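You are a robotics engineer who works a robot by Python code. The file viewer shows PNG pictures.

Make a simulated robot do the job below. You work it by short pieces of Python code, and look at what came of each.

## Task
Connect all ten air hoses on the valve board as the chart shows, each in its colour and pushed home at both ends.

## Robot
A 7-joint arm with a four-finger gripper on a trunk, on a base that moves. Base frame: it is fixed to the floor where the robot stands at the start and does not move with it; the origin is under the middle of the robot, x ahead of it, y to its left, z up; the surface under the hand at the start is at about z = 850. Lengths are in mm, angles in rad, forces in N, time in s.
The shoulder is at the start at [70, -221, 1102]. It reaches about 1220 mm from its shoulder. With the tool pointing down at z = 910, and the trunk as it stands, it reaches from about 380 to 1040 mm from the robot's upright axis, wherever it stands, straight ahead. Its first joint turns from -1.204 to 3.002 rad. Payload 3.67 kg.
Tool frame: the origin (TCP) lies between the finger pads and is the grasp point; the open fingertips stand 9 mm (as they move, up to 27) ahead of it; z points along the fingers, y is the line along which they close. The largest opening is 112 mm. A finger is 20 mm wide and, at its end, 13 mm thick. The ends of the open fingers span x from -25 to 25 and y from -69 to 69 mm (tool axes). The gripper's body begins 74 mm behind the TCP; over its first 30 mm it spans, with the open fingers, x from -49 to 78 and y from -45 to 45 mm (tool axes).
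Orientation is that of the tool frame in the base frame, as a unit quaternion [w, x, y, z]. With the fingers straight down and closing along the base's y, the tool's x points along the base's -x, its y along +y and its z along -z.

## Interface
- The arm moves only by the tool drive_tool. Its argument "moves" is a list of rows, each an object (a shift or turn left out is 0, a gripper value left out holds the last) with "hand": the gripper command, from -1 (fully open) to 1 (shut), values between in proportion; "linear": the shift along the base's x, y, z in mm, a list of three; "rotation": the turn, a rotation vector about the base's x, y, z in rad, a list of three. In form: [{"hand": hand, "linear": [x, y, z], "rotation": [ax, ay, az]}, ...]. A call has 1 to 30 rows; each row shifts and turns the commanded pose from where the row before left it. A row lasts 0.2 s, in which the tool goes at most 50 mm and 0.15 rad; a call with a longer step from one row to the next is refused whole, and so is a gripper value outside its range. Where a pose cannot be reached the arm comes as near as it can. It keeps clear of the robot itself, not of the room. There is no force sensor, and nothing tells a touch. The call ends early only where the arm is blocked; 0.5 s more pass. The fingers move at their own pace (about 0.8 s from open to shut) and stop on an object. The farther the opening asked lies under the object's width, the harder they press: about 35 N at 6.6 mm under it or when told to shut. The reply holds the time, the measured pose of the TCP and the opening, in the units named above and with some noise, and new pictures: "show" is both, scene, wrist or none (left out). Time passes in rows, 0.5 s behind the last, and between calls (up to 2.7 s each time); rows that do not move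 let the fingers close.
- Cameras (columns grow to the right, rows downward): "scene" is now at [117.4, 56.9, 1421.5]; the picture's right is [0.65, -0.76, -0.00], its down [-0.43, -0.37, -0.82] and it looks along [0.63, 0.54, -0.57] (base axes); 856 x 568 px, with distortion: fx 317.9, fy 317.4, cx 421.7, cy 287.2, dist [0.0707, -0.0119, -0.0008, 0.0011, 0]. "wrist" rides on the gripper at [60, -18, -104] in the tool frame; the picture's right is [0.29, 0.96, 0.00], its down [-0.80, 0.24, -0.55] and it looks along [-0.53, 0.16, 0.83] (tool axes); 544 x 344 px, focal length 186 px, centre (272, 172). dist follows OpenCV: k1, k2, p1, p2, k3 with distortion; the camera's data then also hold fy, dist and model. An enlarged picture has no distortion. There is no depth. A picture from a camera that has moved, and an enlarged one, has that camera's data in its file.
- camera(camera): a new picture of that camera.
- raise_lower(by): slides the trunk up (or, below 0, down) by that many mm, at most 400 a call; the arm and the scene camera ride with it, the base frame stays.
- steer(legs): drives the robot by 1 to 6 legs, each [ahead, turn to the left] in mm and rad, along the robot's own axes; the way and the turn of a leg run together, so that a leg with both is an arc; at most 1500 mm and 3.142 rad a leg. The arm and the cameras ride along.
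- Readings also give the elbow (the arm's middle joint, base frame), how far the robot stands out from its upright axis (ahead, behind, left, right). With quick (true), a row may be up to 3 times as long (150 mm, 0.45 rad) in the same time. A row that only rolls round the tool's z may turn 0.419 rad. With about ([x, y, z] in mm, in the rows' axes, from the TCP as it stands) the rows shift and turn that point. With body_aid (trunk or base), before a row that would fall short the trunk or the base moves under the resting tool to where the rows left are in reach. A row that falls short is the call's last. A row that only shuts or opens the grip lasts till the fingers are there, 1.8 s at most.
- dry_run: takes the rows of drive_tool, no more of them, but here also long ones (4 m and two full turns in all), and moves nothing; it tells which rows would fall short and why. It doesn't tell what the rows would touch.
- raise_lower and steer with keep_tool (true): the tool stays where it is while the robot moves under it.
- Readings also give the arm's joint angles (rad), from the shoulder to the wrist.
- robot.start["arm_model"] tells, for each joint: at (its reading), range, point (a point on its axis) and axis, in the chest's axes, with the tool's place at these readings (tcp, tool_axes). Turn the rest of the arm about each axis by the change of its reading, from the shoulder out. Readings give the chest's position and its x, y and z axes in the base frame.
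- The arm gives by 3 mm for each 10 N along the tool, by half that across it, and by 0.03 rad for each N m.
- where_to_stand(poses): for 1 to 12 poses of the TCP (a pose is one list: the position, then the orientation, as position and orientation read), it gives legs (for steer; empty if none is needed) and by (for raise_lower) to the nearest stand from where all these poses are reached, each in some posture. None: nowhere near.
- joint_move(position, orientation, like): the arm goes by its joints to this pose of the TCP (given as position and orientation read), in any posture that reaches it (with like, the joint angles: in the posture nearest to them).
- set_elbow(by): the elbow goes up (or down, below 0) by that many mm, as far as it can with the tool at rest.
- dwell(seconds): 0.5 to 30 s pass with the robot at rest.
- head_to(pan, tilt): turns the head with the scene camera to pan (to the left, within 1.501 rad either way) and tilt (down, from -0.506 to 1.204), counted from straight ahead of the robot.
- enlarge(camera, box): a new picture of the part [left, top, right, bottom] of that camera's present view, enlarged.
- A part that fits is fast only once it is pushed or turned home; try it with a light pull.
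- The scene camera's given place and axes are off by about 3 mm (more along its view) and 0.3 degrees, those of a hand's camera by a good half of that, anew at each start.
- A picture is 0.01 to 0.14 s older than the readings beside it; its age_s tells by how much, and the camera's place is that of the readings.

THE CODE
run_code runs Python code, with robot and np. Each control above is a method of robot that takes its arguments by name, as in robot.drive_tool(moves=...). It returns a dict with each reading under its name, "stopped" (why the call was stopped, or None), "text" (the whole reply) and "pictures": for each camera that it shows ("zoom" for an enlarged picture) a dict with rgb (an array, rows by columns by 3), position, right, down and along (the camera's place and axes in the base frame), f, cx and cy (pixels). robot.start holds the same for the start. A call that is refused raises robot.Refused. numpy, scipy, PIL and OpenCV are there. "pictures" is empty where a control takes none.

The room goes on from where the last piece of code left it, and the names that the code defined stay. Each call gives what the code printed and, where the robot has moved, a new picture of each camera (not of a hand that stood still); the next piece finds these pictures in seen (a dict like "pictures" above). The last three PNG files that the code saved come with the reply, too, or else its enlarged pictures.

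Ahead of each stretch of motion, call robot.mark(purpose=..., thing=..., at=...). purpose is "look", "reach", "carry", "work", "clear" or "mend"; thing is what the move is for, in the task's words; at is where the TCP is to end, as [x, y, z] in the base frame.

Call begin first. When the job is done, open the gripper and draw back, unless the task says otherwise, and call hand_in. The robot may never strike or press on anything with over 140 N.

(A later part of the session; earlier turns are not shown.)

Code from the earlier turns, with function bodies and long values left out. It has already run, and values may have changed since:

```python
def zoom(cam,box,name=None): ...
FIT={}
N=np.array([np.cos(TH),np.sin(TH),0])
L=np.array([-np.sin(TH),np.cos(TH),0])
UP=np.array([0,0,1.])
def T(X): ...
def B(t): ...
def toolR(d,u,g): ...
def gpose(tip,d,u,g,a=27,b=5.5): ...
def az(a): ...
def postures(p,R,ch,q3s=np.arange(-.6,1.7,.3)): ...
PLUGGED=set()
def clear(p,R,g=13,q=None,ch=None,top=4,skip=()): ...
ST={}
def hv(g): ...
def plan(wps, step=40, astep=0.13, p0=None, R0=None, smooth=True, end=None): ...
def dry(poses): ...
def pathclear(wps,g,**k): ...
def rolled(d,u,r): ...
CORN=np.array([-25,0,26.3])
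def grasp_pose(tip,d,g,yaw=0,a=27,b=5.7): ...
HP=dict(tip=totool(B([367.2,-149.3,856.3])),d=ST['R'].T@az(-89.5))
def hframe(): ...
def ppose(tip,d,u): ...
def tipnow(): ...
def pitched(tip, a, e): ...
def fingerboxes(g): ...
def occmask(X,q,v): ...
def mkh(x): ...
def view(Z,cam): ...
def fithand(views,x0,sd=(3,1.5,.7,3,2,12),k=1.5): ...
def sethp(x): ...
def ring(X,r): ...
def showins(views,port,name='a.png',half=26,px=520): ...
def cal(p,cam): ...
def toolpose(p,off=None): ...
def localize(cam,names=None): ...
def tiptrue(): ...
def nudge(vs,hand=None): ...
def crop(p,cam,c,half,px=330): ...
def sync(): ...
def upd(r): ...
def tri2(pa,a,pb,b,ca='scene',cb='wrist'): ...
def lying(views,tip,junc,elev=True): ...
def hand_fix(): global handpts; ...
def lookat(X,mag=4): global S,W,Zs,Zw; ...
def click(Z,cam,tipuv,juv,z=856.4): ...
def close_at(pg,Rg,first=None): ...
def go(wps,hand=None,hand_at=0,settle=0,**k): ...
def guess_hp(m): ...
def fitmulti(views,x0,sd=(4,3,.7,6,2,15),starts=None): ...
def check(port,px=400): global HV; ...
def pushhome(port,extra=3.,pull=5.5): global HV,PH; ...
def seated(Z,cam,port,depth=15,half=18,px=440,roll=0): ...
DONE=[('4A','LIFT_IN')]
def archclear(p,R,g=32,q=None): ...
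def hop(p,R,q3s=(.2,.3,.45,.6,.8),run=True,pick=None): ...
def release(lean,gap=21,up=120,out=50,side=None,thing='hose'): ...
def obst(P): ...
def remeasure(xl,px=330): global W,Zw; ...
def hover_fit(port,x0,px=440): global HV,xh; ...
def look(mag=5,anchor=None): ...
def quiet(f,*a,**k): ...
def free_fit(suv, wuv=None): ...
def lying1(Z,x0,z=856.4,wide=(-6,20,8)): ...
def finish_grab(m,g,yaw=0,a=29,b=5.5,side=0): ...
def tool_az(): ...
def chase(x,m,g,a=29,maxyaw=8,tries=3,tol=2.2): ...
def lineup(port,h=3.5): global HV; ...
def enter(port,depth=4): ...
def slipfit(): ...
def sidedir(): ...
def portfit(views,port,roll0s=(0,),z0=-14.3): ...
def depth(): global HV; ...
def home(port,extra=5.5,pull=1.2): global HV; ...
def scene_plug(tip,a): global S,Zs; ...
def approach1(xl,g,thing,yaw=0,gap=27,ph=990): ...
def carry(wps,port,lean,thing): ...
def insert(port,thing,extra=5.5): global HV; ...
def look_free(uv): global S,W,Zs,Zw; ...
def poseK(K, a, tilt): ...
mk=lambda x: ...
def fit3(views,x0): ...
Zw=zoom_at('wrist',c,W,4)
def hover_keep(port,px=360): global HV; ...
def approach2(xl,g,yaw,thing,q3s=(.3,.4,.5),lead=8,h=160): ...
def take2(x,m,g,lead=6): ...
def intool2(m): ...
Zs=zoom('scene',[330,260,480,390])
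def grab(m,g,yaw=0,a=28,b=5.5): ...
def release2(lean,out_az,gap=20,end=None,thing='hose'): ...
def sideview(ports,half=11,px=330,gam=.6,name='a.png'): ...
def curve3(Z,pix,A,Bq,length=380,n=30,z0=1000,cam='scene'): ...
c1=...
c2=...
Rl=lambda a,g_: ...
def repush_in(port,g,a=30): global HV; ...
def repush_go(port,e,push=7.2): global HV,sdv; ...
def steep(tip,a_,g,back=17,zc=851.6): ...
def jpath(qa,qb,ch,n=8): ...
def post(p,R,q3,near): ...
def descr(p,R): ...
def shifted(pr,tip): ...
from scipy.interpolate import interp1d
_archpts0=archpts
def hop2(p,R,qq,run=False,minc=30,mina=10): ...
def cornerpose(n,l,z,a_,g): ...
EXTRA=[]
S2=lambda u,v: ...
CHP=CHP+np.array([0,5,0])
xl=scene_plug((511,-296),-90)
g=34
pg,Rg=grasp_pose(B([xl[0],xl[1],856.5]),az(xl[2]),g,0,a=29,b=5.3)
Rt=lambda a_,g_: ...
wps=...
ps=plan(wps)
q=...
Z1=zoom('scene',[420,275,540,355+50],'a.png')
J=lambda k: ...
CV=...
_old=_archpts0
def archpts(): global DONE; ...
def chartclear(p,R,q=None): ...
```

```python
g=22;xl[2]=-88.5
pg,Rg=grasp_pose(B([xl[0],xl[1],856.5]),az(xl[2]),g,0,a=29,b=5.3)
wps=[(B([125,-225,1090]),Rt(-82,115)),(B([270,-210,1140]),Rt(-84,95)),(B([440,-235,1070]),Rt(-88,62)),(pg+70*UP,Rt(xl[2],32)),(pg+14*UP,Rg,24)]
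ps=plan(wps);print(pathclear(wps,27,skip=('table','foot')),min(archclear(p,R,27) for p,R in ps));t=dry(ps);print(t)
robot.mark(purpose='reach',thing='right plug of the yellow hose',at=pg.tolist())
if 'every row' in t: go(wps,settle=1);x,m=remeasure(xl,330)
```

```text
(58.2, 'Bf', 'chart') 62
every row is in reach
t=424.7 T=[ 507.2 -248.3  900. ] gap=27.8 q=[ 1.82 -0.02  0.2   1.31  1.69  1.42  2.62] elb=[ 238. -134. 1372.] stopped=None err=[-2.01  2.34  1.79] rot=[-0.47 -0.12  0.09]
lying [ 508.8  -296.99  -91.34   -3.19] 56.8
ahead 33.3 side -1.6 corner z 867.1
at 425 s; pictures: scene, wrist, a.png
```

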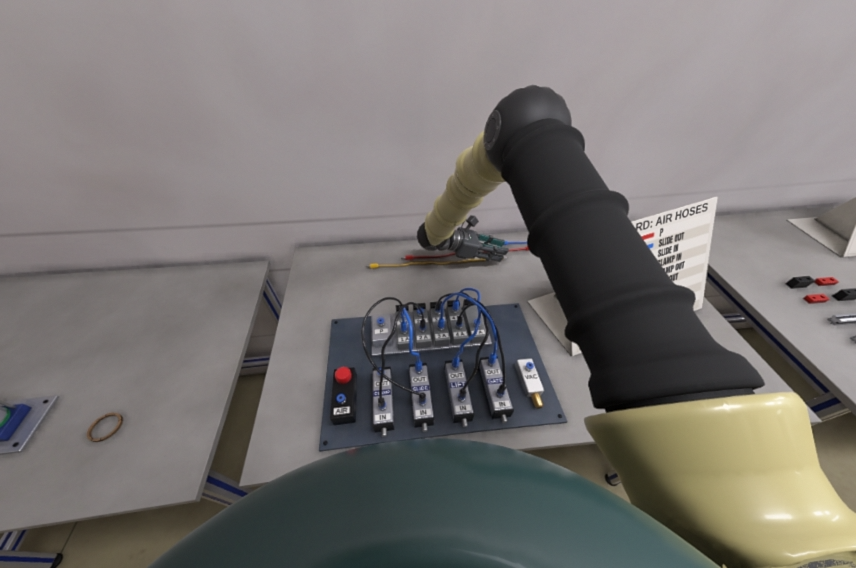

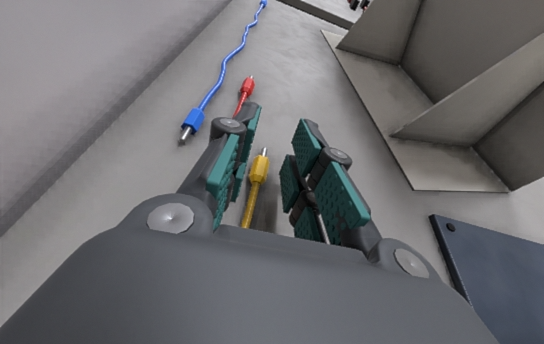

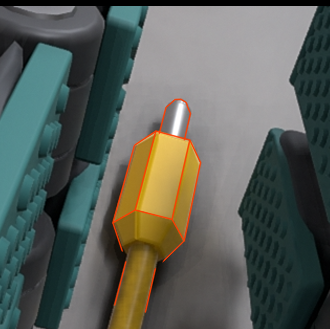

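```python
x0=grab(m,g,0,a=28.5,b=5.5);print(np.array(x0));port='5A';lean=-97
wps=[pitched(B([505,-294,893]),-91,4)+(22,),pitched(B([455,-245,940]),-92,28),pitched(B([370,-180,962]),-94,55),pitched(B([290,-142,962]),-96,72),ppose(FIT[port]+28*UP+12*N-2*L,-UP,az(lean)),ppose(FIT[port]+13*UP,-UP,az(lean))+(20,)]
ps=plan(wps);q=ST['q']
for p,R in ps:
    q=post(p,R,.3,q);print(descr(p,R)[0],q.round(2),clear(p,R,15,q,ST['ch'],top=1,skip=('table','foot','board')),chartclear(p,R,q),archclear(p,R,15,q))
print(dry(ps))
```

```text
t=425.7 T=[ 508.9 -255.3  883.4] gap=27.8 q=[ 1.78 -0.01  0.2   1.24  1.72  1.44  2.61] elb=[ 243. -137. 1350.] stopped=None err=[-0.93 -1.85 -0.52] rot=[-0.07 -0.08 -0.19]
corner z 850.4
t=427.1 T=[ 511.3 -255.4  883.1] gap=15.4 q=[ 1.78 -0.01  0.2   1.24  1.72  1.44  2.61] elb=[ 241. -140. 1350.] stopped=None err=[ 1.44 -1.9  -0.81] rot=[-0.08 -0.09  0.01]
corner z 850.1
[26.59  5.29  0.   21.92  0.    0.  ]
[508.0, -295.0, 875.0] [1.81 0.06 0.3  1.29 1.65 1.48 2.61] [(75.2, 'wrist', 'table')] (75.2, 'wrist', 'table') 135
[504.0, -293.0, 894.0] [1.87 0.07 0.3  1.34 1.67 1.45 2.6 ] [(102.8, 'wrist', 'table')] (102.8, 'wrist', 'table') 149
[489.0, -279.0, 907.0] [1.95 0.09 0.3  1.43 1.75 1.35 2.6 ] [(140.2, 'wrist', 'table')] (140.2, 'wrist', 'table') 165
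[474.0, -265.0, 921.0] [2.03 0.11 0.3  1.51 1.82 1.26 2.59] [(139.3, 'body', 'sol')] (176.1, 'wrist', 'table') 172
[459.0, -249.0, 936.0] [2.1  0.13 0.3  1.58 1.9  1.17 2.56] [(139.2, 'knuck', 'sol')] (160.4, 'body', 'chart') 166
[439.0, -233.0, 943.0] [2.17 0.16 0.3  1.65 1.96 1.07 2.54] [(128.8, 'knuck', 'sol')] (144.1, 'body', 'chart') 153
[417.0, -216.0, 949.0] [2.22 0.2  0.3  1.73 2.03 0.98 2.52] [(109.4, 'A', 'sol')] (128.1, 'cam', 'chart') 138
[394.0, -199.0, 955.0] [2.28 0.24 0.3  1.8  2.09 0.89 2.49] [(92.0, 'A', 'sol')] (107.9, 'cam', 'chart') 125
[372.0, -181.0, 961.0] [2.32 0.29 0.3  1.87 2.15 0.81 2.46] [(81.8, 'A', 'sol')] (90.0, 'cam', 'chart') 111
[339.0, -165.0, 961.0] [2.36 0.35 0.3  1.96 2.17 0.72 2.45] [(70.8, 'cam', 'chart')] (70.8, 'cam', 'chart') 85
[306.0, -149.0, 962.0] [2.39 0.43 0.3  2.05 2.18 0.63 2.45] [(59.6, 'A', '4B')] (64.2, 'cam', 'chart') 60
[280.0, -138.0, 959.0] [2.4  0.52 0.3  2.12 2.17 0.56 2.44] [(52.2, 'cam', 'chart')] (52.2, 'cam', 'chart') 48
[260.0, -132.0, 953.0] [2.4  0.63 0.3  2.16 2.16 0.5  2.4 ] [(42.7, 'cam', 'chart')] (42.7, 'cam', 'chart') 48
[241.0, -126.0, 947.0] [2.38 0.75 0.3  2.2  2.17 0.44 2.33] [(37.9, 'cam', 'chart')] (37.9, 'cam', 'chart') 41
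[229.0, -124.0, 932.0] [2.36 0.76 0.3  2.22 2.08 0.42 2.4 ] [(32.1, 'Bf', '5A')] (43.1, 'cam', 'chart') 41
every row is in reach
at 427 s; pictures: scene, wrist
```

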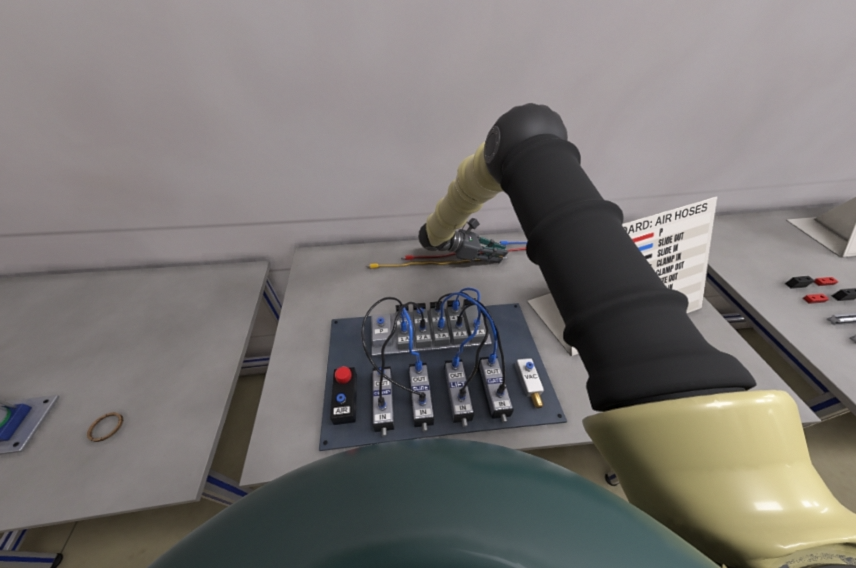

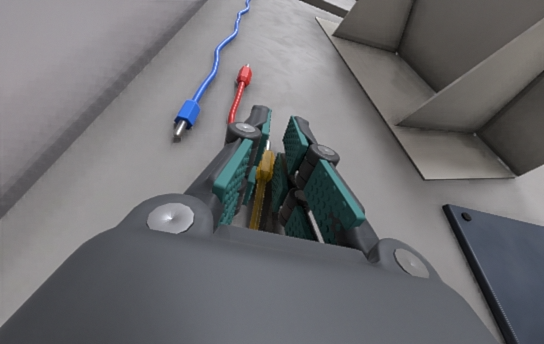

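```python
if carry(wps,port,lean,'yellow hose to 5A'):
    hover_fit(port,x0);Z1=zoom('scene',[350,225,570,385],'b.png')
```

```text
path (11.8, 'A', 'table') 15 arch [189, 178, 166, 138, 111, 60, 48, 41]
every row is in reach
t=430.7 T=[ 227.7 -151.4  973.2] gap=15.4 q=[2.26 0.92 0.48 2.22 1.87 0.59 2.55] elb=[  -7. -550. 1462.] stopped=None err=[ 1.98 -0.04 -0.66] rot=[0.27 0.01 0.02]
  fit [26.67  6.18 -0.55 22.59  0.66  1.86] 63.9
  fit [26.61  6.22 -0.57 22.17  0.85  1.76] 63.9
  fit [26.64  6.21 -0.56 23.02  0.62  1.89] 63.9
  fit [27.61  5.05 -0.39 27.48  0.03  2.77] 59.0
tip rel [ 2.06 -1.07 12.46] [-0.01 -0.01 -1.  ]
at 431 s; pictures: scene, wrist, a.png, b.png
```

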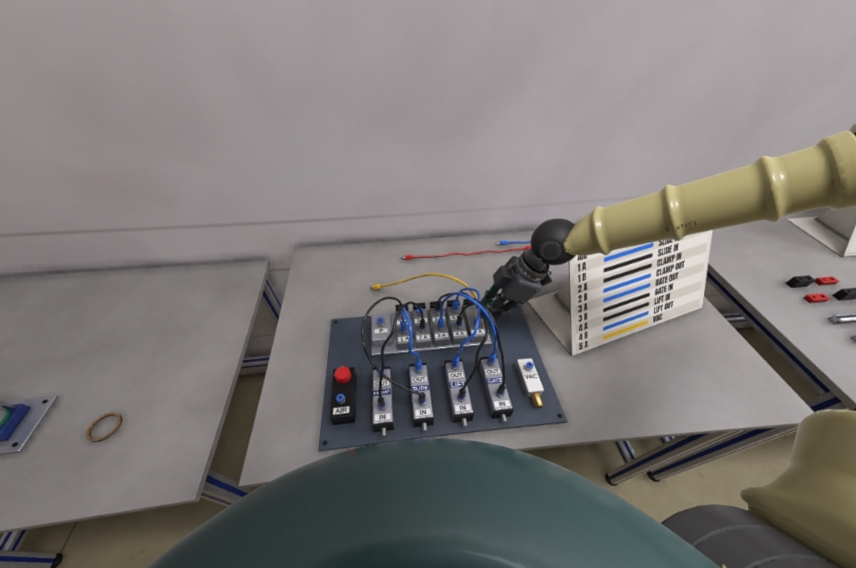

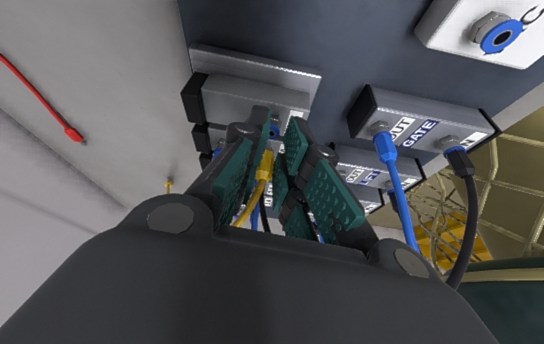

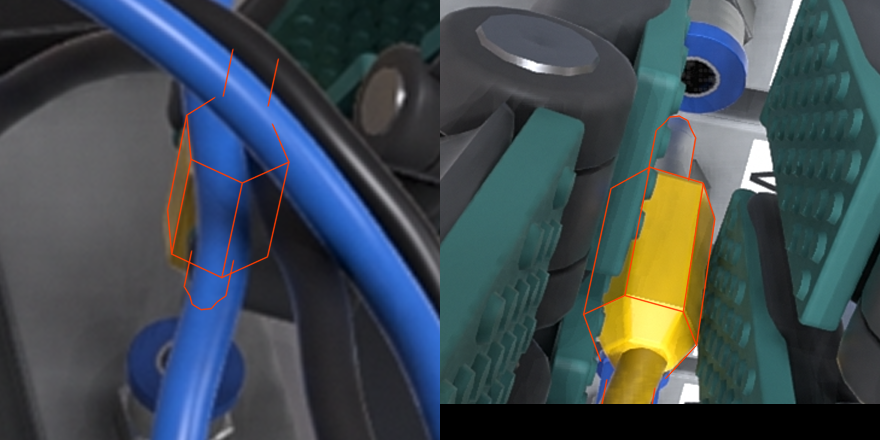

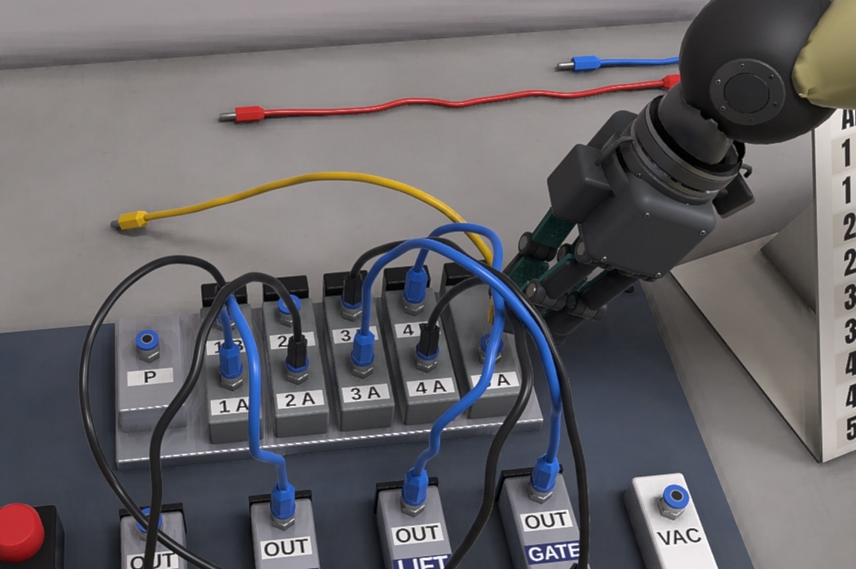

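```python
xx=HP['x'].copy();xx[1]-=.4;xx[0]+=.3;sethp(xx)
ok=insert(port,'yellow hose plug into 5A',extra=6.8);print(ok);sideview([port,'GATE_OUT','GATE_IN'],name='b.png')
```

```text
clear [(6.5, 'A', '5A'), (14.2, 'Bf', '5A'), (19.2, 'Bf', 'valves')]
lined up [-1.65  0.02  2.35]
entered: tip rel [ 0.38 -1.17 -3.38] slip [ 0.22 -0.08  0.07 -1.27 -0.14  0.52]
pushed: tip rel [  0.4   -0.77 -14.41] over 7.4
pushed more: tip rel [ -0.48  -1.01 -14.3 ] over 9.7
light pull: tip rel [ -0.35   0.18 -14.69] rose -0.39
True
5A dist 158 elev 39.0
GATE_OUT dist 188 elev 34.8
GATE_IN dist 238 elev 26.8
at 435 s; pictures: scene, wrist, a.png, b.png
```

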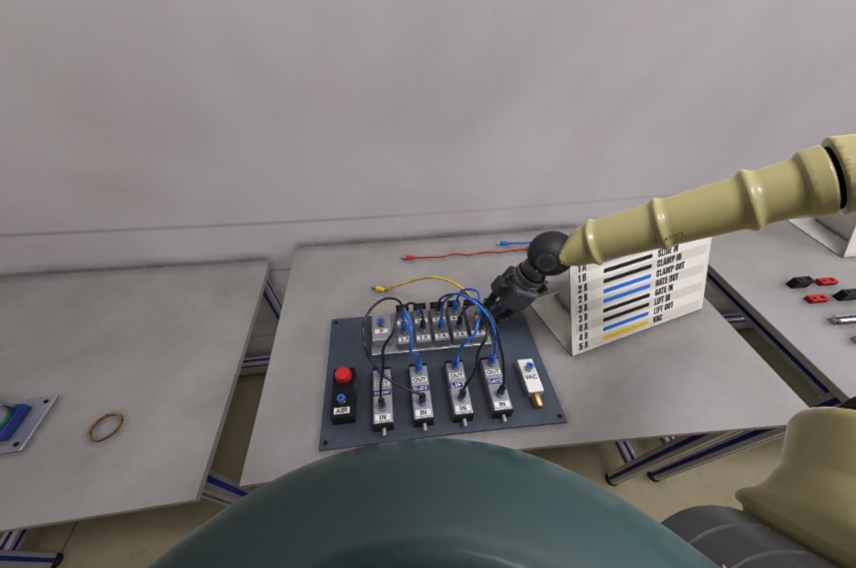

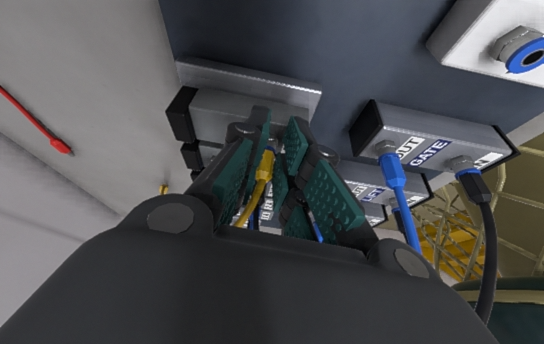

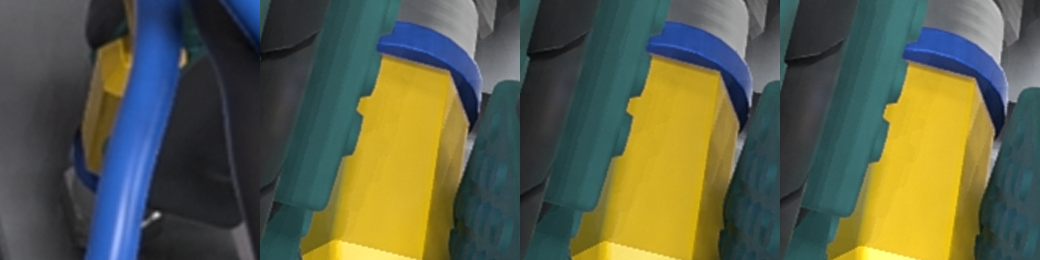

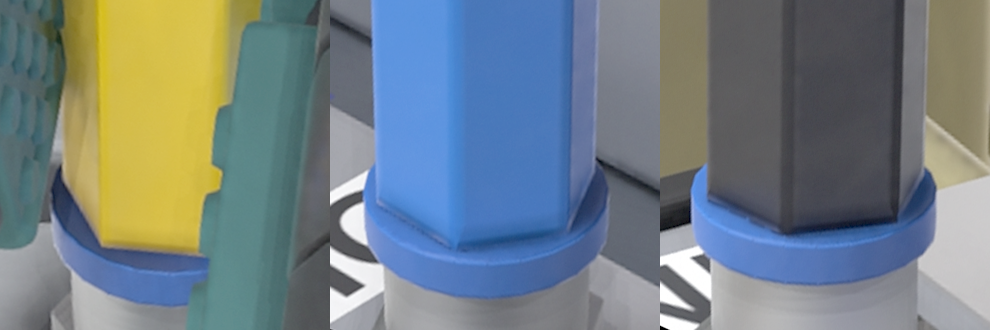

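```python
PLUGGED.add('5A');u=az(-105)
EXTRA=[B(p) for p in [(240,-118,985),(265,-100,1015),(300,-70,1020),(340,-20,990),(370,40,930)]]
p0=ST['p'].copy();R0=ST['R'].copy()
wps=[(p0+14*UP+6*u,R0),(p0+42*UP+18*u,R0),(p0+110*UP+20*u+10*N,Rt(-92,100)),(B([330,-120,1120]),Rt(-60,92))]
ps=plan(wps)
for p,R in ps:print(T(p).round(),chartclear(p,R),archclear(p,R,27))
robot.mark(purpose='clear',thing='yellow hose in 5A',at=wps[-1][0].tolist())
if min(chartclear(p,R)[0] for p,R in ps)>20:
    r=robot.drive_tool(moves=[{'hand':hv(22)}]);upd(r);go(wps,hand=hv(28),hand_at=2);look_free((378,289))
```

```text
[ 221. -165.  980.] (34.0, 'cam', 'chart') 22
[ 224. -169. 1015.] (43.2, 'cam', 'chart') 25
[ 229. -170. 1049.] (53.6, 'cam', 'chart') 45
[ 247. -162. 1067.] (63.0, 'cam', 'chart') 43
[ 268. -151. 1080.] (81.6, 'cam', 'chart') 42
[ 288. -141. 1093.] (100.8, 'cam', 'chart') 49
[ 309. -130. 1107.] (127.8, 'cam', 'chart') 65
[ 330. -120. 1120.] (150.1, 'knuck', 'chart') 82
t=437.9 T=[ 331.  -118.  1119.3] gap=27.7 q=[2.32 0.66 0.72 1.97 2.06 1.08 1.96] elb=[  51. -448. 1545.] stopped=None err=[ 0.98  1.99 -0.7 ] rot=[-0.28  0.27  0.3 ]
[416.48 122.69 857.  ]
at 438 s; pictures: scene, wrist, a.png
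```

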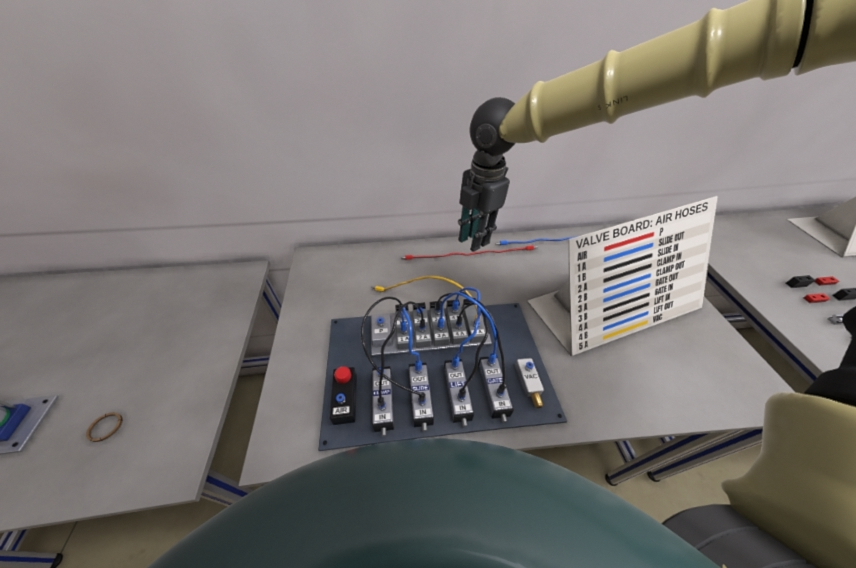

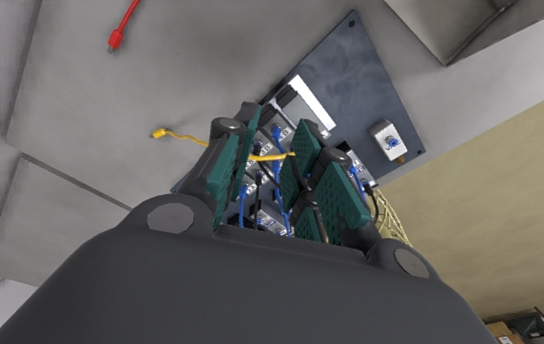

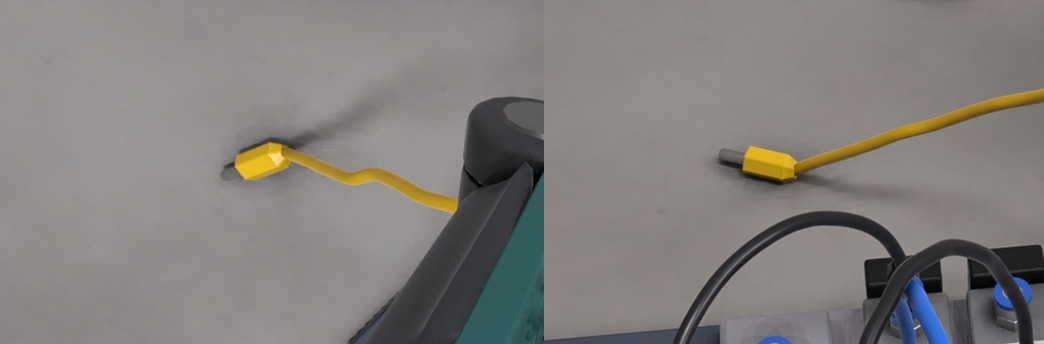

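```python
xf=free_fit([(720,154),(797,169)],[(222,177),(285,153)]);xl=[xf[0],xf[1],xf[3]]
sc=np.array([(830,157),(880,140),(930,125),(980,106)],float);wr=np.array([(285,152),(320,168),(350,180),(372,174),(400,186),(430,201),(456,207)],float)
wd=interp1d(np.arange(len(wr)),wr,axis=0)(np.linspace(0,len(wr)-1,120))
for s in sc:
    rs=[tri2(Zs,(s[0]-544+200,s[1]+110),Zw,tuple(w)) for w in wd];X,e=min(rs,key=lambda t:t[1]);print(s,T(X).round(),e)
EX0=EXTRA;EXTRA=[]
for g in (33,39):
    for yaw in (-10,0,10):
        pg,Rg=grasp_pose(B([xl[0],xl[1],856.5]),az(xl[2]),g,yaw,a=29,b=5.3)
        print(g,yaw,T(pg-221.5*Rg[:,2]).round(),[(q.round(2).tolist(),round(m_,2),archclear(pg,Rg,28,q)) for q,m_,e in postures(pg,Rg,ST['ch'],(.2,.4)) if q[4]>0])
EXTRA=EX0
```

```text
[428.97 144.26 856.47] 0.4 [412.99 106.16 858.2 ] 0.3
plug [429.2  144.09 856.57  67.25  -0.56  -4.02] 149.0
[830. 157.] [402.  89. 877.] 0.0
[880. 140.] [386.  64. 905.] 0.1
[930. 125.] [377.  41. 922.] 0.1
[980. 106.] [362.  19. 948.] 0.1
33 -10 [ 313.  -46. 1007.] [([2.01, -0.02, 0.2, 1.86, 2.2, -0.76, 0.03], np.float64(0.39), 4), ([1.94, 0.21, 0.4, 1.86, 2.22, -0.56, -0.21], np.float64(0.61), 4)]
33 0 [ 343.  -62. 1007.] [([2.0, 0.02, 0.2, 1.79, 1.89, -0.74, 0.16], np.float64(0.42), 30), ([1.93, 0.23, 0.4, 1.79, 1.81, -0.51, 0.05], np.float64(0.63), 30)]
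33 10 [ 375.  -72. 1007.] [([1.98, 0.04, 0.2, 1.72, 1.59, -0.76, 0.31], np.float64(0.44), 57), ([1.92, 0.24, 0.4, 1.72, 1.4, -0.54, 0.34], np.float64(0.64), 56)]
39 -10 [ 322.  -31. 1027.] [([2.05, -0.05, 0.2, 1.85, 2.18, -0.65, 0.09], np.float64(0.35), 21), ([1.98, 0.17, 0.4, 1.85, 2.27, -0.44, -0.2], np.float64(0.57), 21)]
39 0 [ 350.  -46. 1027.] [([2.03, -0.01, 0.2, 1.79, 1.87, -0.64, 0.23], np.float64(0.39), 45), ([1.97, 0.2, 0.4, 1.79, 1.8, -0.41, 0.11], np.float64(0.6), 45)]
39 10 [ 379.  -55. 1027.] [([2.01, 0.01, 0.2, 1.72, 1.55, -0.66, 0.39], np.float64(0.41), 67), ([1.95, 0.2, 0.4, 1.72, 1.33, -0.45, 0.44], np.float64(0.6), 67)]
at 438 s; pictures: b.png
```

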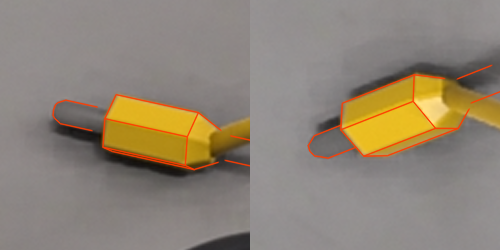

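```python
g=39;yaw=-2;d=az(xl[2])
pg,Rg=grasp_pose(B([xl[0],xl[1],856.5]),d,g,yaw,a=29,b=5.3)
pa=pg+150*UP+35*d;qq=post(pa,Rg,.35,np.array([2.2,.1,.35,1.9,1.9,-.3,.1]))
robot.mark(purpose='reach',thing='free plug of the yellow hose',at=pg.tolist())
if hop2(pa,Rg,qq,run=True):
    wps=[(pg+60*UP+25*d,Rg),(pg+11*UP+14*d,Rg,20)]
    t=dry(plan(wps));print(t)
    if 'every row' in t: go(wps,settle=1);x,m=remeasure(xl,330);print(tool_az(),intool2(m))
```

```text
hop to [ 2.25  0.07  0.35  1.86  1.72 -0.44  0.46] clear (122.7, 'A', '4B') arch [80, 64, 57, 61, 66, 63, 69, 81, 93, 101, 107, 105, 104, 105, 106] [[330.0, -117.0, 1119.0], [366.0, -81.0, 1095.0], [396.0, -45.0, 1076.0], [420.0, -7.0, 1062.0], [436.0, 32.0, 1051.0], [443.0, 71.0, 1044.0], [441.0, 109.0, 1039.0], [430.0, 145.0, 1037.0]]
t=441.1 T=[ 429.   145.1 1038.7] gap=27.7 q=[ 2.25  0.08  0.35  1.87  1.73 -0.43  0.45] elb=[ 150. -175. 1580.] stopped=None err=[-0.56 -0.28  1.54] rot=[-0.16  0.08 -0.15]
every row is in reach
t=442.8 T=[420.9 126.  898.3] gap=27.7 q=[ 2.03  0.05  0.29  1.8   1.9  -0.53  0.18] elb=[ 210. -166. 1478.] stopped=None err=[-0.57  0.01  0.13] rot=[-0.    0.08  0.42]
lying [430.83 148.23  70.36   3.57] 64.0
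ahead 19.6 side 2.2 corner z 862.3
65.73397120642224 {'tip': [19.7, -0.0], 'front': [4.7, 1.2], 'rear': [-16.2, 2.9], 'junc': [-22.2, 3.4]}
at 443 s; pictures: scene, wrist, a.png
```

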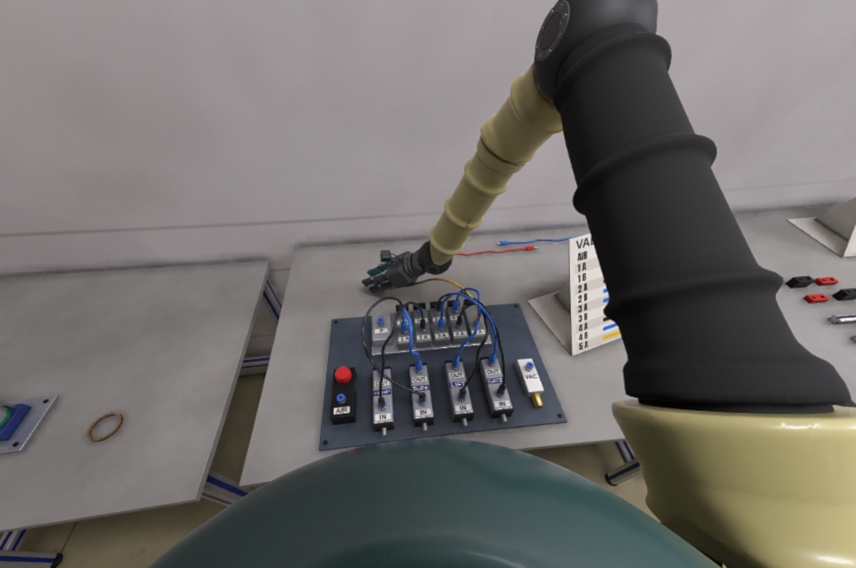

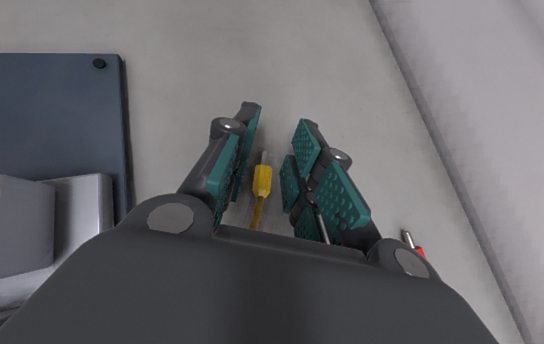

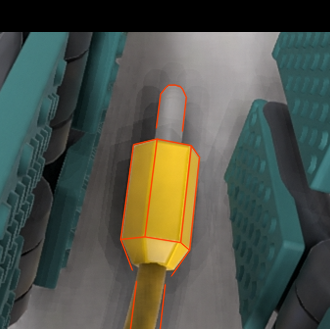

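```python
x,m,x0=take2(x,m,39,lead=2);print(x0)
port='VAC';lean=-92;EXTRA=[]
if x0 is not None:
    w1=pitched(B([432,140,893]),64,4);w2=pitched(B([440,-60,960]),-15,40)
    qa=post(*w1,.3,ST['q']);qb=post(*w2,.3,np.array([2.25,.2,.3,1.85,2.,.6,1.4]));print(qa,qb)
    JP=jpath(qa,qb,ST['ch'],8)
    for p,R in JP:print(descr(p,R),archclear(p,R,15))
```

```text
[(27.3, 'body', 'sol'), (35.2, 'body', '3B')]
t=443.6 T=[419.8 117.8 886.4] gap=27.7 q=[ 2.01  0.06  0.28  1.79  1.9  -0.55  0.16] elb=[ 208. -170. 1467.] stopped=None err=[-0.02 -0.74 -0.82] rot=[ 0.01  0.01 -0.06]
lying [430.47 147.34  71.     3.84] 56.7
ahead 26.7 side 0.1 corner z 850.4
adjust [-0.55 -1.66  0.52]
t=444.4 T=[420.  116.5 887.8] gap=15.3 q=[ 2.01  0.06  0.28  1.79  1.9  -0.55  0.16] elb=[ 210. -172. 1467.] stopped=None
corner z 851.8
[27.64  3.59  0.   38.91  0.    0.  ]
[np.float64(27.637547158537554), np.float64(3.593148624759401), 0, np.float64(38.910192794136805), 0, 0]
[ 2.1   0.07  0.3   1.84  1.87 -0.44  0.23] [2.3  0.1  0.3  1.8  2.31 0.49 1.08]
([447.0, 114.0, 893.0], 'head 56 pitch 9  x-az 53') 78
([458.0, 87.0, 896.0], 'head 47 pitch 14  x-az 42') 92
([465.0, 60.0, 902.0], 'head 38 pitch 20  x-az 32') 104
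([468.0, 33.0, 909.0], 'head 29 pitch 24  x-az 23') 115
([467.0, 7.0, 919.0], 'head 19 pitch 29  x-az 13') 124
([461.0, -18.0, 931.0], 'head 8 pitch 33  x-az 4') 130
([452.0, -40.0, 944.0], 'head -3 pitch 37  x-az -6') 134
([440.0, -60.0, 960.0], 'head -15 pitch 40  x-az -15') 136
at 444 s; pictures: scene, wrist, a.png
```

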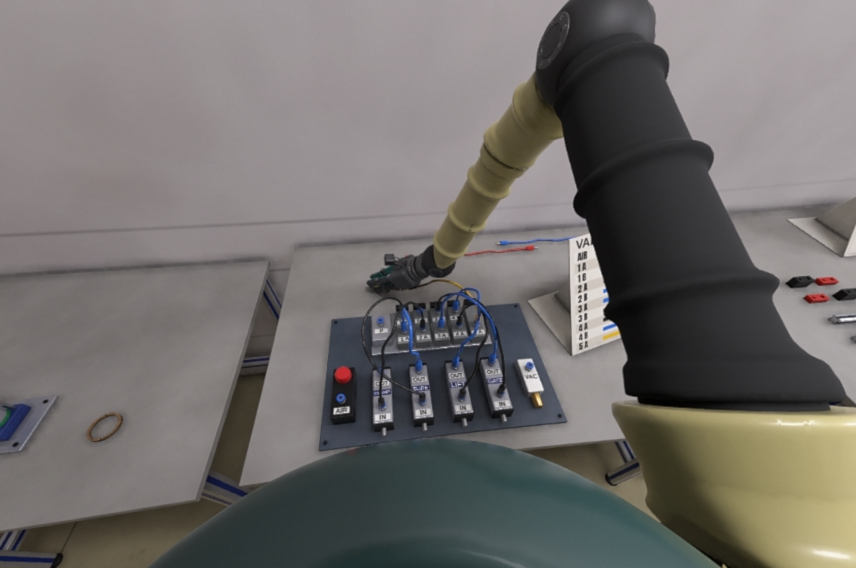

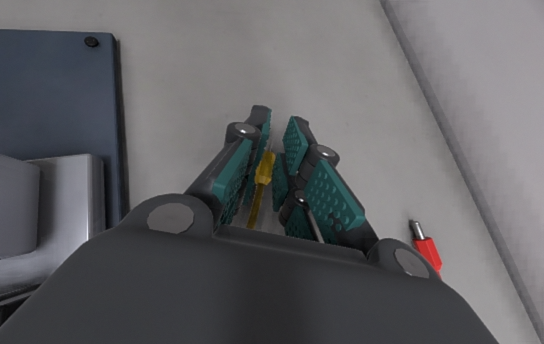

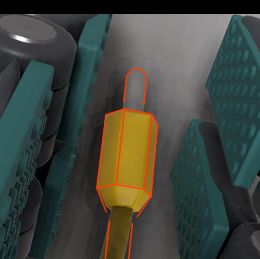

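```python
wps=[w1+(20,),JP[1],JP[3],JP[5],w2,pitched(B([390,-165,1015]),-52,45),pitched(B([285,-200,1050]),-76,52),pitched(B([170,-215,1010]),-88,68),ppose(FIT[port]+38*UP+12*N,-UP,az(lean)),ppose(FIT[port]+13*UP,-UP,az(lean))+(20,)]
ps=plan(wps);q=ST['q']
for p,R in ps[::2]+ps[-1:]:
    q=post(p,R,.35,q);print(descr(p,R)[0],q.round(2),clear(p,R,15,q,ST['ch'],top=1,skip=('table','foot','board')),archclear(p,R,15,q))
print(len(ps),min(chartclear(p,R) for p,R in ps),dry(ps))
p,R=ppose(FIT[port]-15*UP,-UP,az(lean));print(clear(p,R,15))
```

```text
[433.0, 143.0, 874.0] [ 2.03  0.13  0.35  1.82  1.88 -0.42  0.14] [(37.2, 'body', 'sol')] 56
[441.0, 122.0, 894.0] [ 2.1   0.13  0.35  1.84  1.95 -0.31  0.22] [(63.1, 'body', '1B')] 73
[458.0, 86.0, 897.0] [ 2.13  0.13  0.35  1.83  2.11 -0.15  0.28] [(84.6, 'body', '1B')] 93
[465.0, 49.0, 905.0] [2.17 0.14 0.35 1.83 0.7  0.03 1.92] [(103.3, 'knuck', 'sol')] 108
[466.0, 13.0, 917.0] [2.21 0.14 0.35 1.82 1.88 0.17 0.95] [(116.5, 'knuck', 'sol')] 121
[460.0, -20.0, 932.0] [2.24 0.15 0.35 1.81 2.06 0.32 0.99] [(124.1, 'A', 'sol')] 130
[446.0, -49.0, 952.0] [2.27 0.15 0.35 1.8  2.17 0.48 1.11] [(117.9, 'A', 'sol')] 137
[428.0, -85.0, 973.0] [2.31 0.2  0.35 1.82 2.2  0.59 1.28] [(114.6, 'A', 'sol')] 128
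[408.0, -127.0, 995.0] [2.35 0.29 0.35 1.85 2.19 0.67 1.48] [(118.8, 'A', 'sol')] 124
[386.0, -166.0, 1016.0] [2.4  0.39 0.35 1.88 2.19 0.76 1.67] [(112.2, 'body', 'chart')] 131
[325.0, -187.0, 1037.0] [2.48 0.53 0.35 2.01 2.17 0.82 1.91] [(79.8, 'knuck', 'chart')] 111
[260.0, -203.0, 1041.0] [2.55 0.73 0.35 2.14 2.1  0.86 2.12] [(53.8, 'cam', 'chart')] 102
[189.0, -212.0, 1016.0] [2.58 1.04 0.35 2.27 1.97 0.91 2.27] [(59.9, 'cam', 'chart')] 95
[145.0, -217.0, 977.0] [2.55 1.4  0.35 2.31 1.9  0.97 2.21] [(69.2, 'body', 'chart')] 84
[116.0, -219.0, 936.0] [2.5  1.66 0.35 2.3  1.91 1.   2.07] [(37.4, 'Bf', 'VAC')] 86
[107.0, -219.0, 918.0] [2.46 1.67 0.35 2.3  1.88 0.98 2.06] [(24.6, 'Bf', 'VAC')] 82
30 (37.7, 'cam', 'chart') every row is in reach
[(3.9, 'A', 'VAC'), (9.8, 'Bf', 'vac'), (12.3, 'Bf', 'VAC'), (19.4, 'A', 'vac')]
at 444 s; pictures: scene, wrist
```

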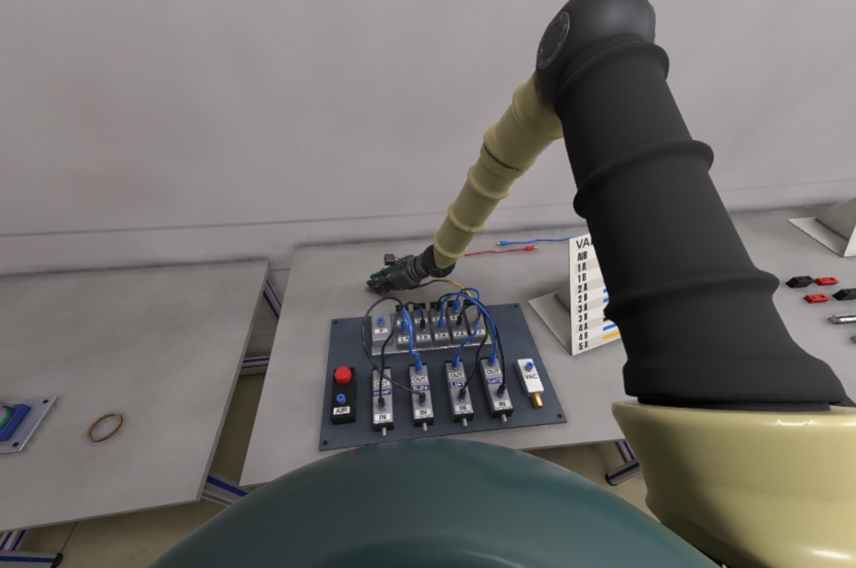

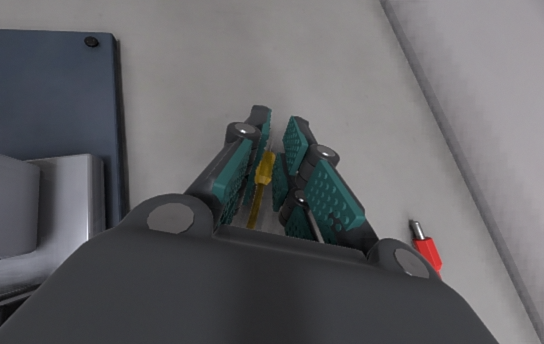

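```python
if carry(wps,port,lean,'yellow hose from 5A to VAC'):
    hover_fit(port,x0);Z1=zoom('scene',[420,245,620,425],'b.png')
```

```text
path (10.9, 'A', 'table') 30 arch [56, 73, 93, 108, 121, 130, 137, 128, 124, 131, 111, 102, 95, 84, 86]
every row is in reach
t=451.7 T=[ 107.3 -254.   949.4] gap=15.3 q=[ 2.68  1.13 -0.18  2.3   2.47  0.5   1.57] elb=[-156. -620. 1456.] stopped=None err=[ 1.28 -2.36 -1.27] rot=[-0.1   0.31  0.32]
  fit [28.39  3.36 -0.09 38.81  0.01  2.43] 91.5
  fit [28.4   3.37 -0.09 38.78  0.01  2.47] 91.5
  fit [28.4   3.34 -0.08 38.85  0.05  2.3 ] 91.5
  fit [26.51  2.86 -0.05 39.15  0.01  3.2 ] 77.2
tip rel [ 1.01 -2.14 10.9 ] [-0.01  0.   -1.  ]
at 452 s; pictures: scene, wrist, a.png, b.png
```

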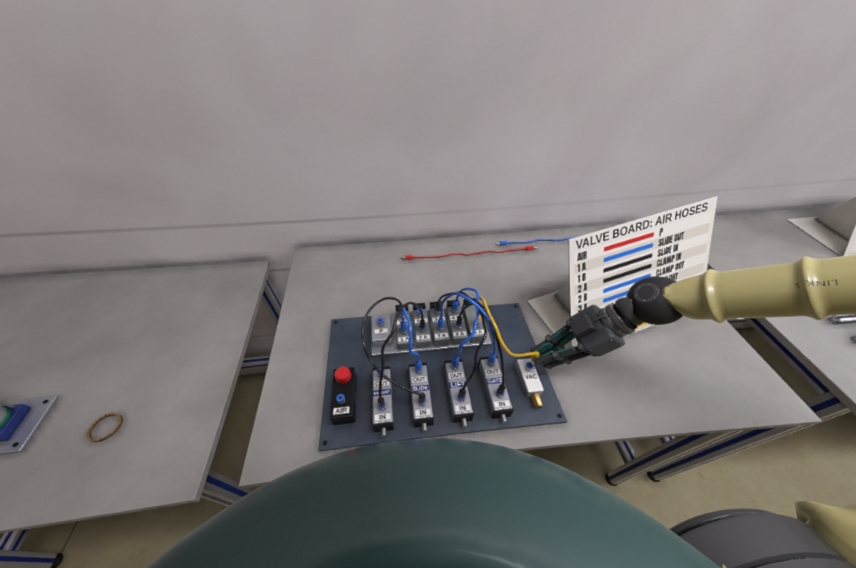

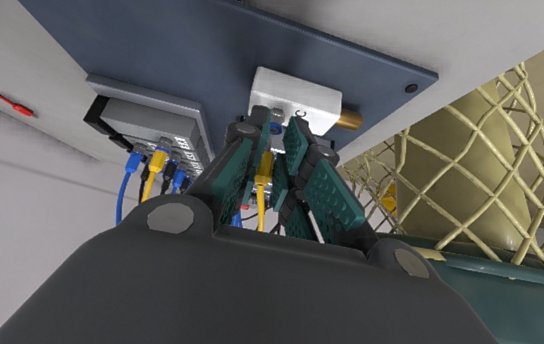

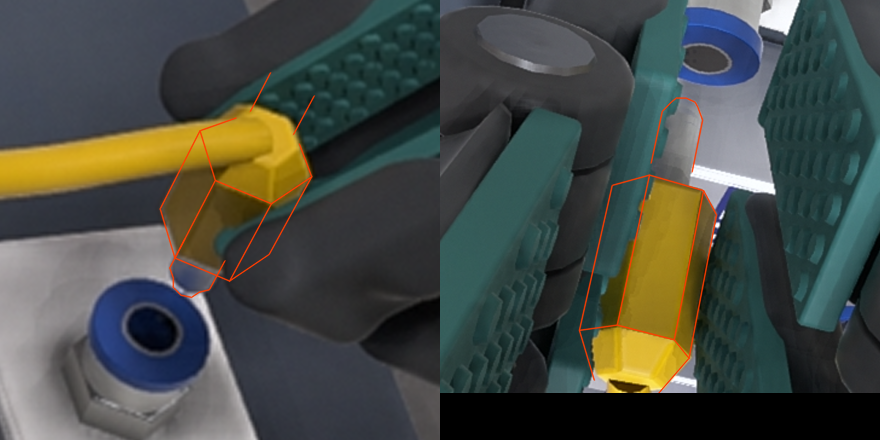

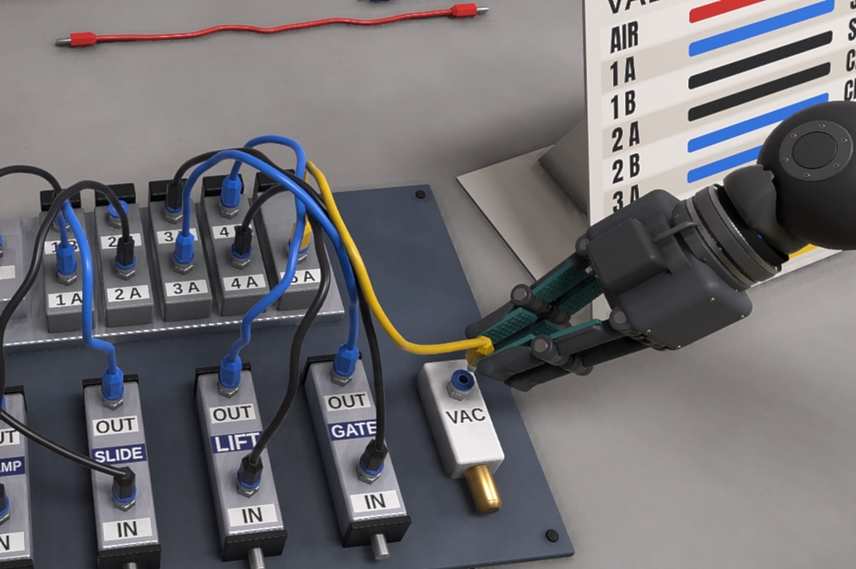

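```python
ok=insert(port,'yellow hose plug into VAC',extra=7);print(ok);sideview([port,'5A','4B','4A'],name='b.png')
```

```text
clear [(4.6, 'A', 'VAC'), (10.7, 'Bf', 'vac'), (12.6, 'Bf', 'VAC')]
lined up [0.8  0.9  3.78]
entered: tip rel [-0.44  1.07 -4.67] slip [ 0.04  0.01 -0.05  0.1  -0.8   0.28]
pushed: tip rel [ -0.25   2.1  -14.68] over 7.3
light pull: tip rel [ -0.23   1.55 -15.61] rose -0.93
True
VAC dist 155 elev 22.8
5A dist 265 elev 10.0
4B dist 328 elev 8.1
4A dist 307 elev 8.6
at 456 s; pictures: scene, wrist, a.png, b.png
```

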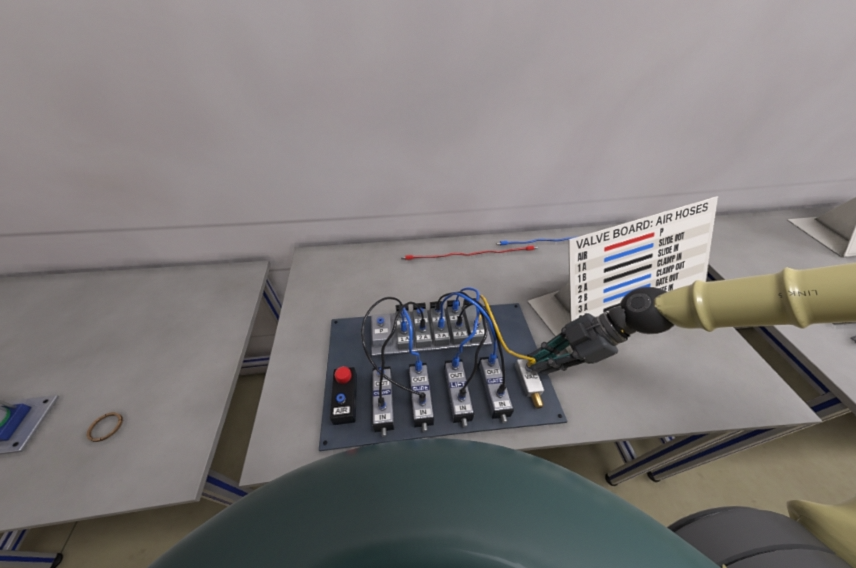

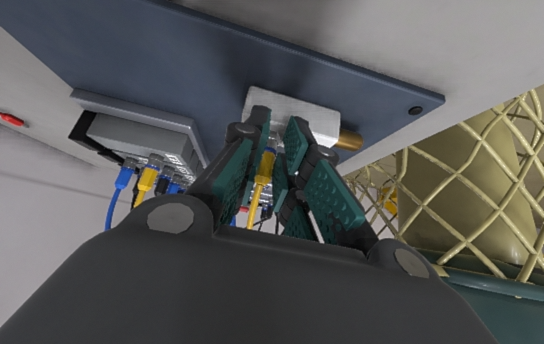

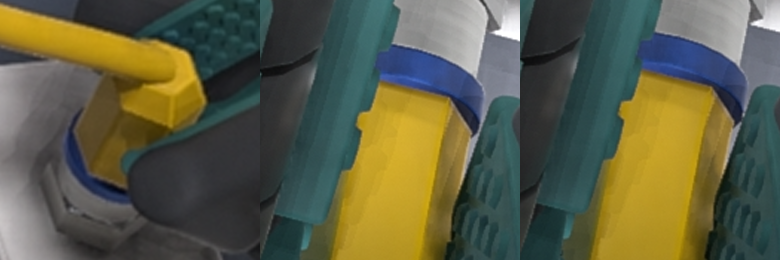

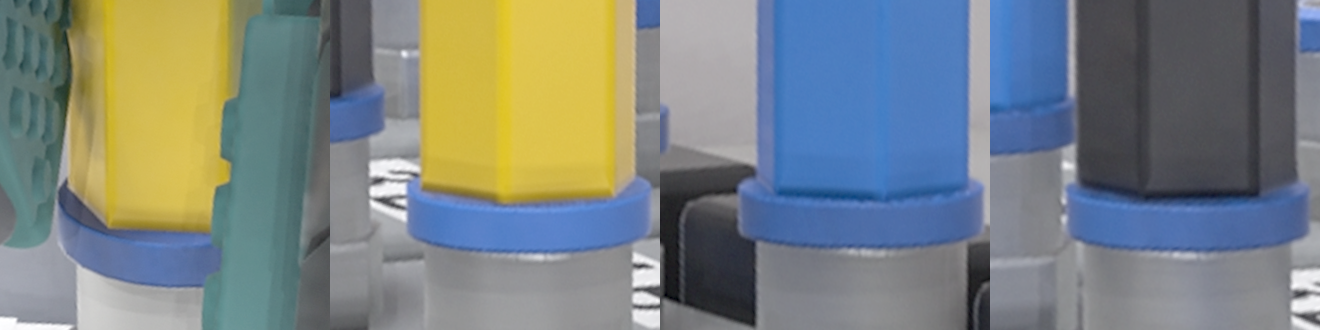

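```python
PLUGGED.add('VAC');DONE.append(('5A','VAC'));u=az(-100)
EXTRA=[B(p) for p in [(100,-200,970),(90,-170,1010),(110,-150,1050),(160,-130,1070),(210,-122,1020)]];CV['5A']=np.array(EXTRA);EXTRA=[]
xl=[578.8,-277.3,91];g=65
R_=toolR(az(xl[2]+180),UP,g);pg=B([xl[0],xl[1],851.6])-20*az(xl[2])-R_@CORN;Rg=R_
p0=ST['p'].copy();R0=ST['R'].copy()
w_out=[(p0+14*UP+9*u,R0),(p0+42*UP+30*u,R0),(B([115,-275,1050]),Rt(-92,122))]
w_fly=[(B([170,-250,1130]),Rt(-90,108)),(B([310,-235,1165]),Rt(-89,92)),(B([490,-260,1090]),Rt(-89,76)),(pg+75*UP,Rg),(pg+14*UP,Rg,24)]
ps=plan(w_out+w_fly);q=ST['q']
for p,R in ps:
    q=post(p,R,.3,q);print(T(p).round(),q.round(2),chartclear(p,R,q),archclear(p,R,23,q))
print(dry(ps))
```

```text
[ 102. -272.  954.] [2.63 1.87 0.3  2.28 1.81 1.21 2.07] (64.6, 'knuck', 'chart') 42
Traceback (most recent call last):
  File "code208", line 10, in <module>
    q=post(p,R,.3,q);print(T(p).round(),q.round(2),chartclear(p,R,q),archclear(p,R,23,q))
  File "code152", line 4, in post
    c=[q for q,m_,e in postures(p,R,ST['ch'],(q3,))];return min(c,key=lambda q:np.abs(q-near).sum())
                                                            ~~~^^^^^^^^^^^^^^^^^^^^^^^^^^^^^^^^^^^^^
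ValueError: min() iterable argument is empty
at 456 s; pictures: none, as the robot has not moved
```

```python
for p,R in ps:
    c=[(q,e) for q,m_,e in postures(p,R,ST['ch'],(-.3,0,.3,.6)) if q[4]>0 and m_>0 and e[2]>1150]
    print(T(p).round(),[ (round(q[2],1),int(e[2]),chartclear(p,R,q)[0]) for q,e in c],archclear(p,R,23))
print(dry(ps))
```

```text
[ 102. -272.  954.] [(np.float64(0.6), 1230, 64.6)] 42
[ 105. -278.  990.] [(np.float64(0.6), 1214, 77.9)] 44
[ 111. -276. 1028.] [(np.float64(-0.3), 1539, 92.5), (np.float64(0.6), 1217, 92.5)] 64
[ 124. -271. 1063.] [(np.float64(0.3), 1207, 100.7), (np.float64(0.6), 1249, 100.7)] 79
[ 145. -261. 1093.] [(np.float64(-0.3), 1712, 100.1), (np.float64(0.3), 1344, 100.1), (np.float64(0.6), 1312, 100.1)] 84
[ 166. -252. 1124.] [(np.float64(-0.3), 1744, 99.3), (np.float64(0.0), 1606, 99.3), (np.float64(0.3), 1448, 99.3), (np.float64(0.6), 1376, 99.3)] 96
[ 200. -247. 1137.] [(np.float64(-0.3), 1747, 80.8), (np.float64(0.0), 1670, 80.8), (np.float64(0.3), 1525, 80.8), (np.float64(0.6), 1433, 80.8)] 100
[ 237. -243. 1147.] [(np.float64(-0.3), 1740, 60.6), (np.float64(0.0), 1702, 60.6), (np.float64(0.3), 1579, 60.6), (np.float64(0.6), 1478, 60.6)] 114
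[ 274. -239. 1156.] [(np.float64(-0.3), 1729, 49.5), (np.float64(0.0), 1716, 49.5), (np.float64(0.3), 1616, 49.5), (np.float64(0.6), 1515, 49.5)] 137
[ 311. -235. 1165.] [(np.float64(-0.3), 1716, 53.9), (np.float64(0.0), 1720, 53.9), (np.float64(0.3), 1640, 53.9), (np.float64(0.6), 1543, 53.9)] 159
[ 346. -240. 1150.] [(np.float64(-0.3), 1695, 46.6), (np.float64(0.0), 1705, 46.6), (np.float64(0.3), 1638, 46.6), (np.float64(0.6), 1547, 46.6)] 176
[ 381. -245. 1135.] [(np.float64(-0.3), 1673, 63.6), (np.float64(0.0), 1688, 63.6), (np.float64(0.3), 1631, 63.6), (np.float64(0.6), 1546, 63.6)] 195
[ 417. -250. 1121.] [(np.float64(-0.3), 1650, 89.6), (np.float64(0.0), 1667, 89.6), (np.float64(0.3), 1619, 89.6), (np.float64(0.6), 1541, 89.6)] 217
[ 452. -255. 1106.] [(np.float64(-0.3), 1625, 116.5), (np.float64(0.0), 1642, 116.5), (np.float64(0.3), 1603, 116.5), (np.float64(0.6), 1532, 116.5)] 241
[ 487. -260. 1091.] [(np.float64(-0.3), 1598, 145.9), (np.float64(0.0), 1615, 145.9), (np.float64(0.3), 1583, 145.9), (np.float64(0.6), 1519, 145.9)] 266
[ 509. -270. 1062.] [(np.float64(-0.3), 1569, 160.5), (np.float64(0.0), 1586, 160.5), (np.float64(0.3), 1557, 160.5), (np.float64(0.6), 1498, 160.5)] 278
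[ 530. -282. 1032.] [(np.float64(-0.3), 1538, 175.0), (np.float64(0.0), 1554, 175.0), (np.float64(0.3), 1528, 175.0), (np.float64(0.6), 1474, 173.3)] 285
[ 551. -293. 1002.] [(np.float64(0.0), 1519, 194.6), (np.float64(0.3), 1497, 178.8), (np.float64(0.6), 1447, 154.7)] 296
[ 572. -305.  972.] [(np.float64(0.0), 1482, 180.6), (np.float64(0.3), 1462, 161.4), (np.float64(0.6), 1418, 135.7)] 308
[ 579. -309.  946.] [(np.float64(0.0), 1457, 167.0), (np.float64(0.3), 1439, 145.2), (np.float64(0.6), 1398, 118.3)] 308
[ 579. -309.  923.] [(np.float64(0.0), 1441, 153.6), (np.float64(0.3), 1423, 131.4), (np.float64(0.6), 1383, 103.5)] 302
[ 579. -309.  900.] [(np.float64(0.0), 1424, 141.2), (np.float64(0.3), 1407, 117.1), (np.float64(0.6), 1368, 88.8)] 296
every row is in reach
at 456 s; pictures: scene, wrist
```

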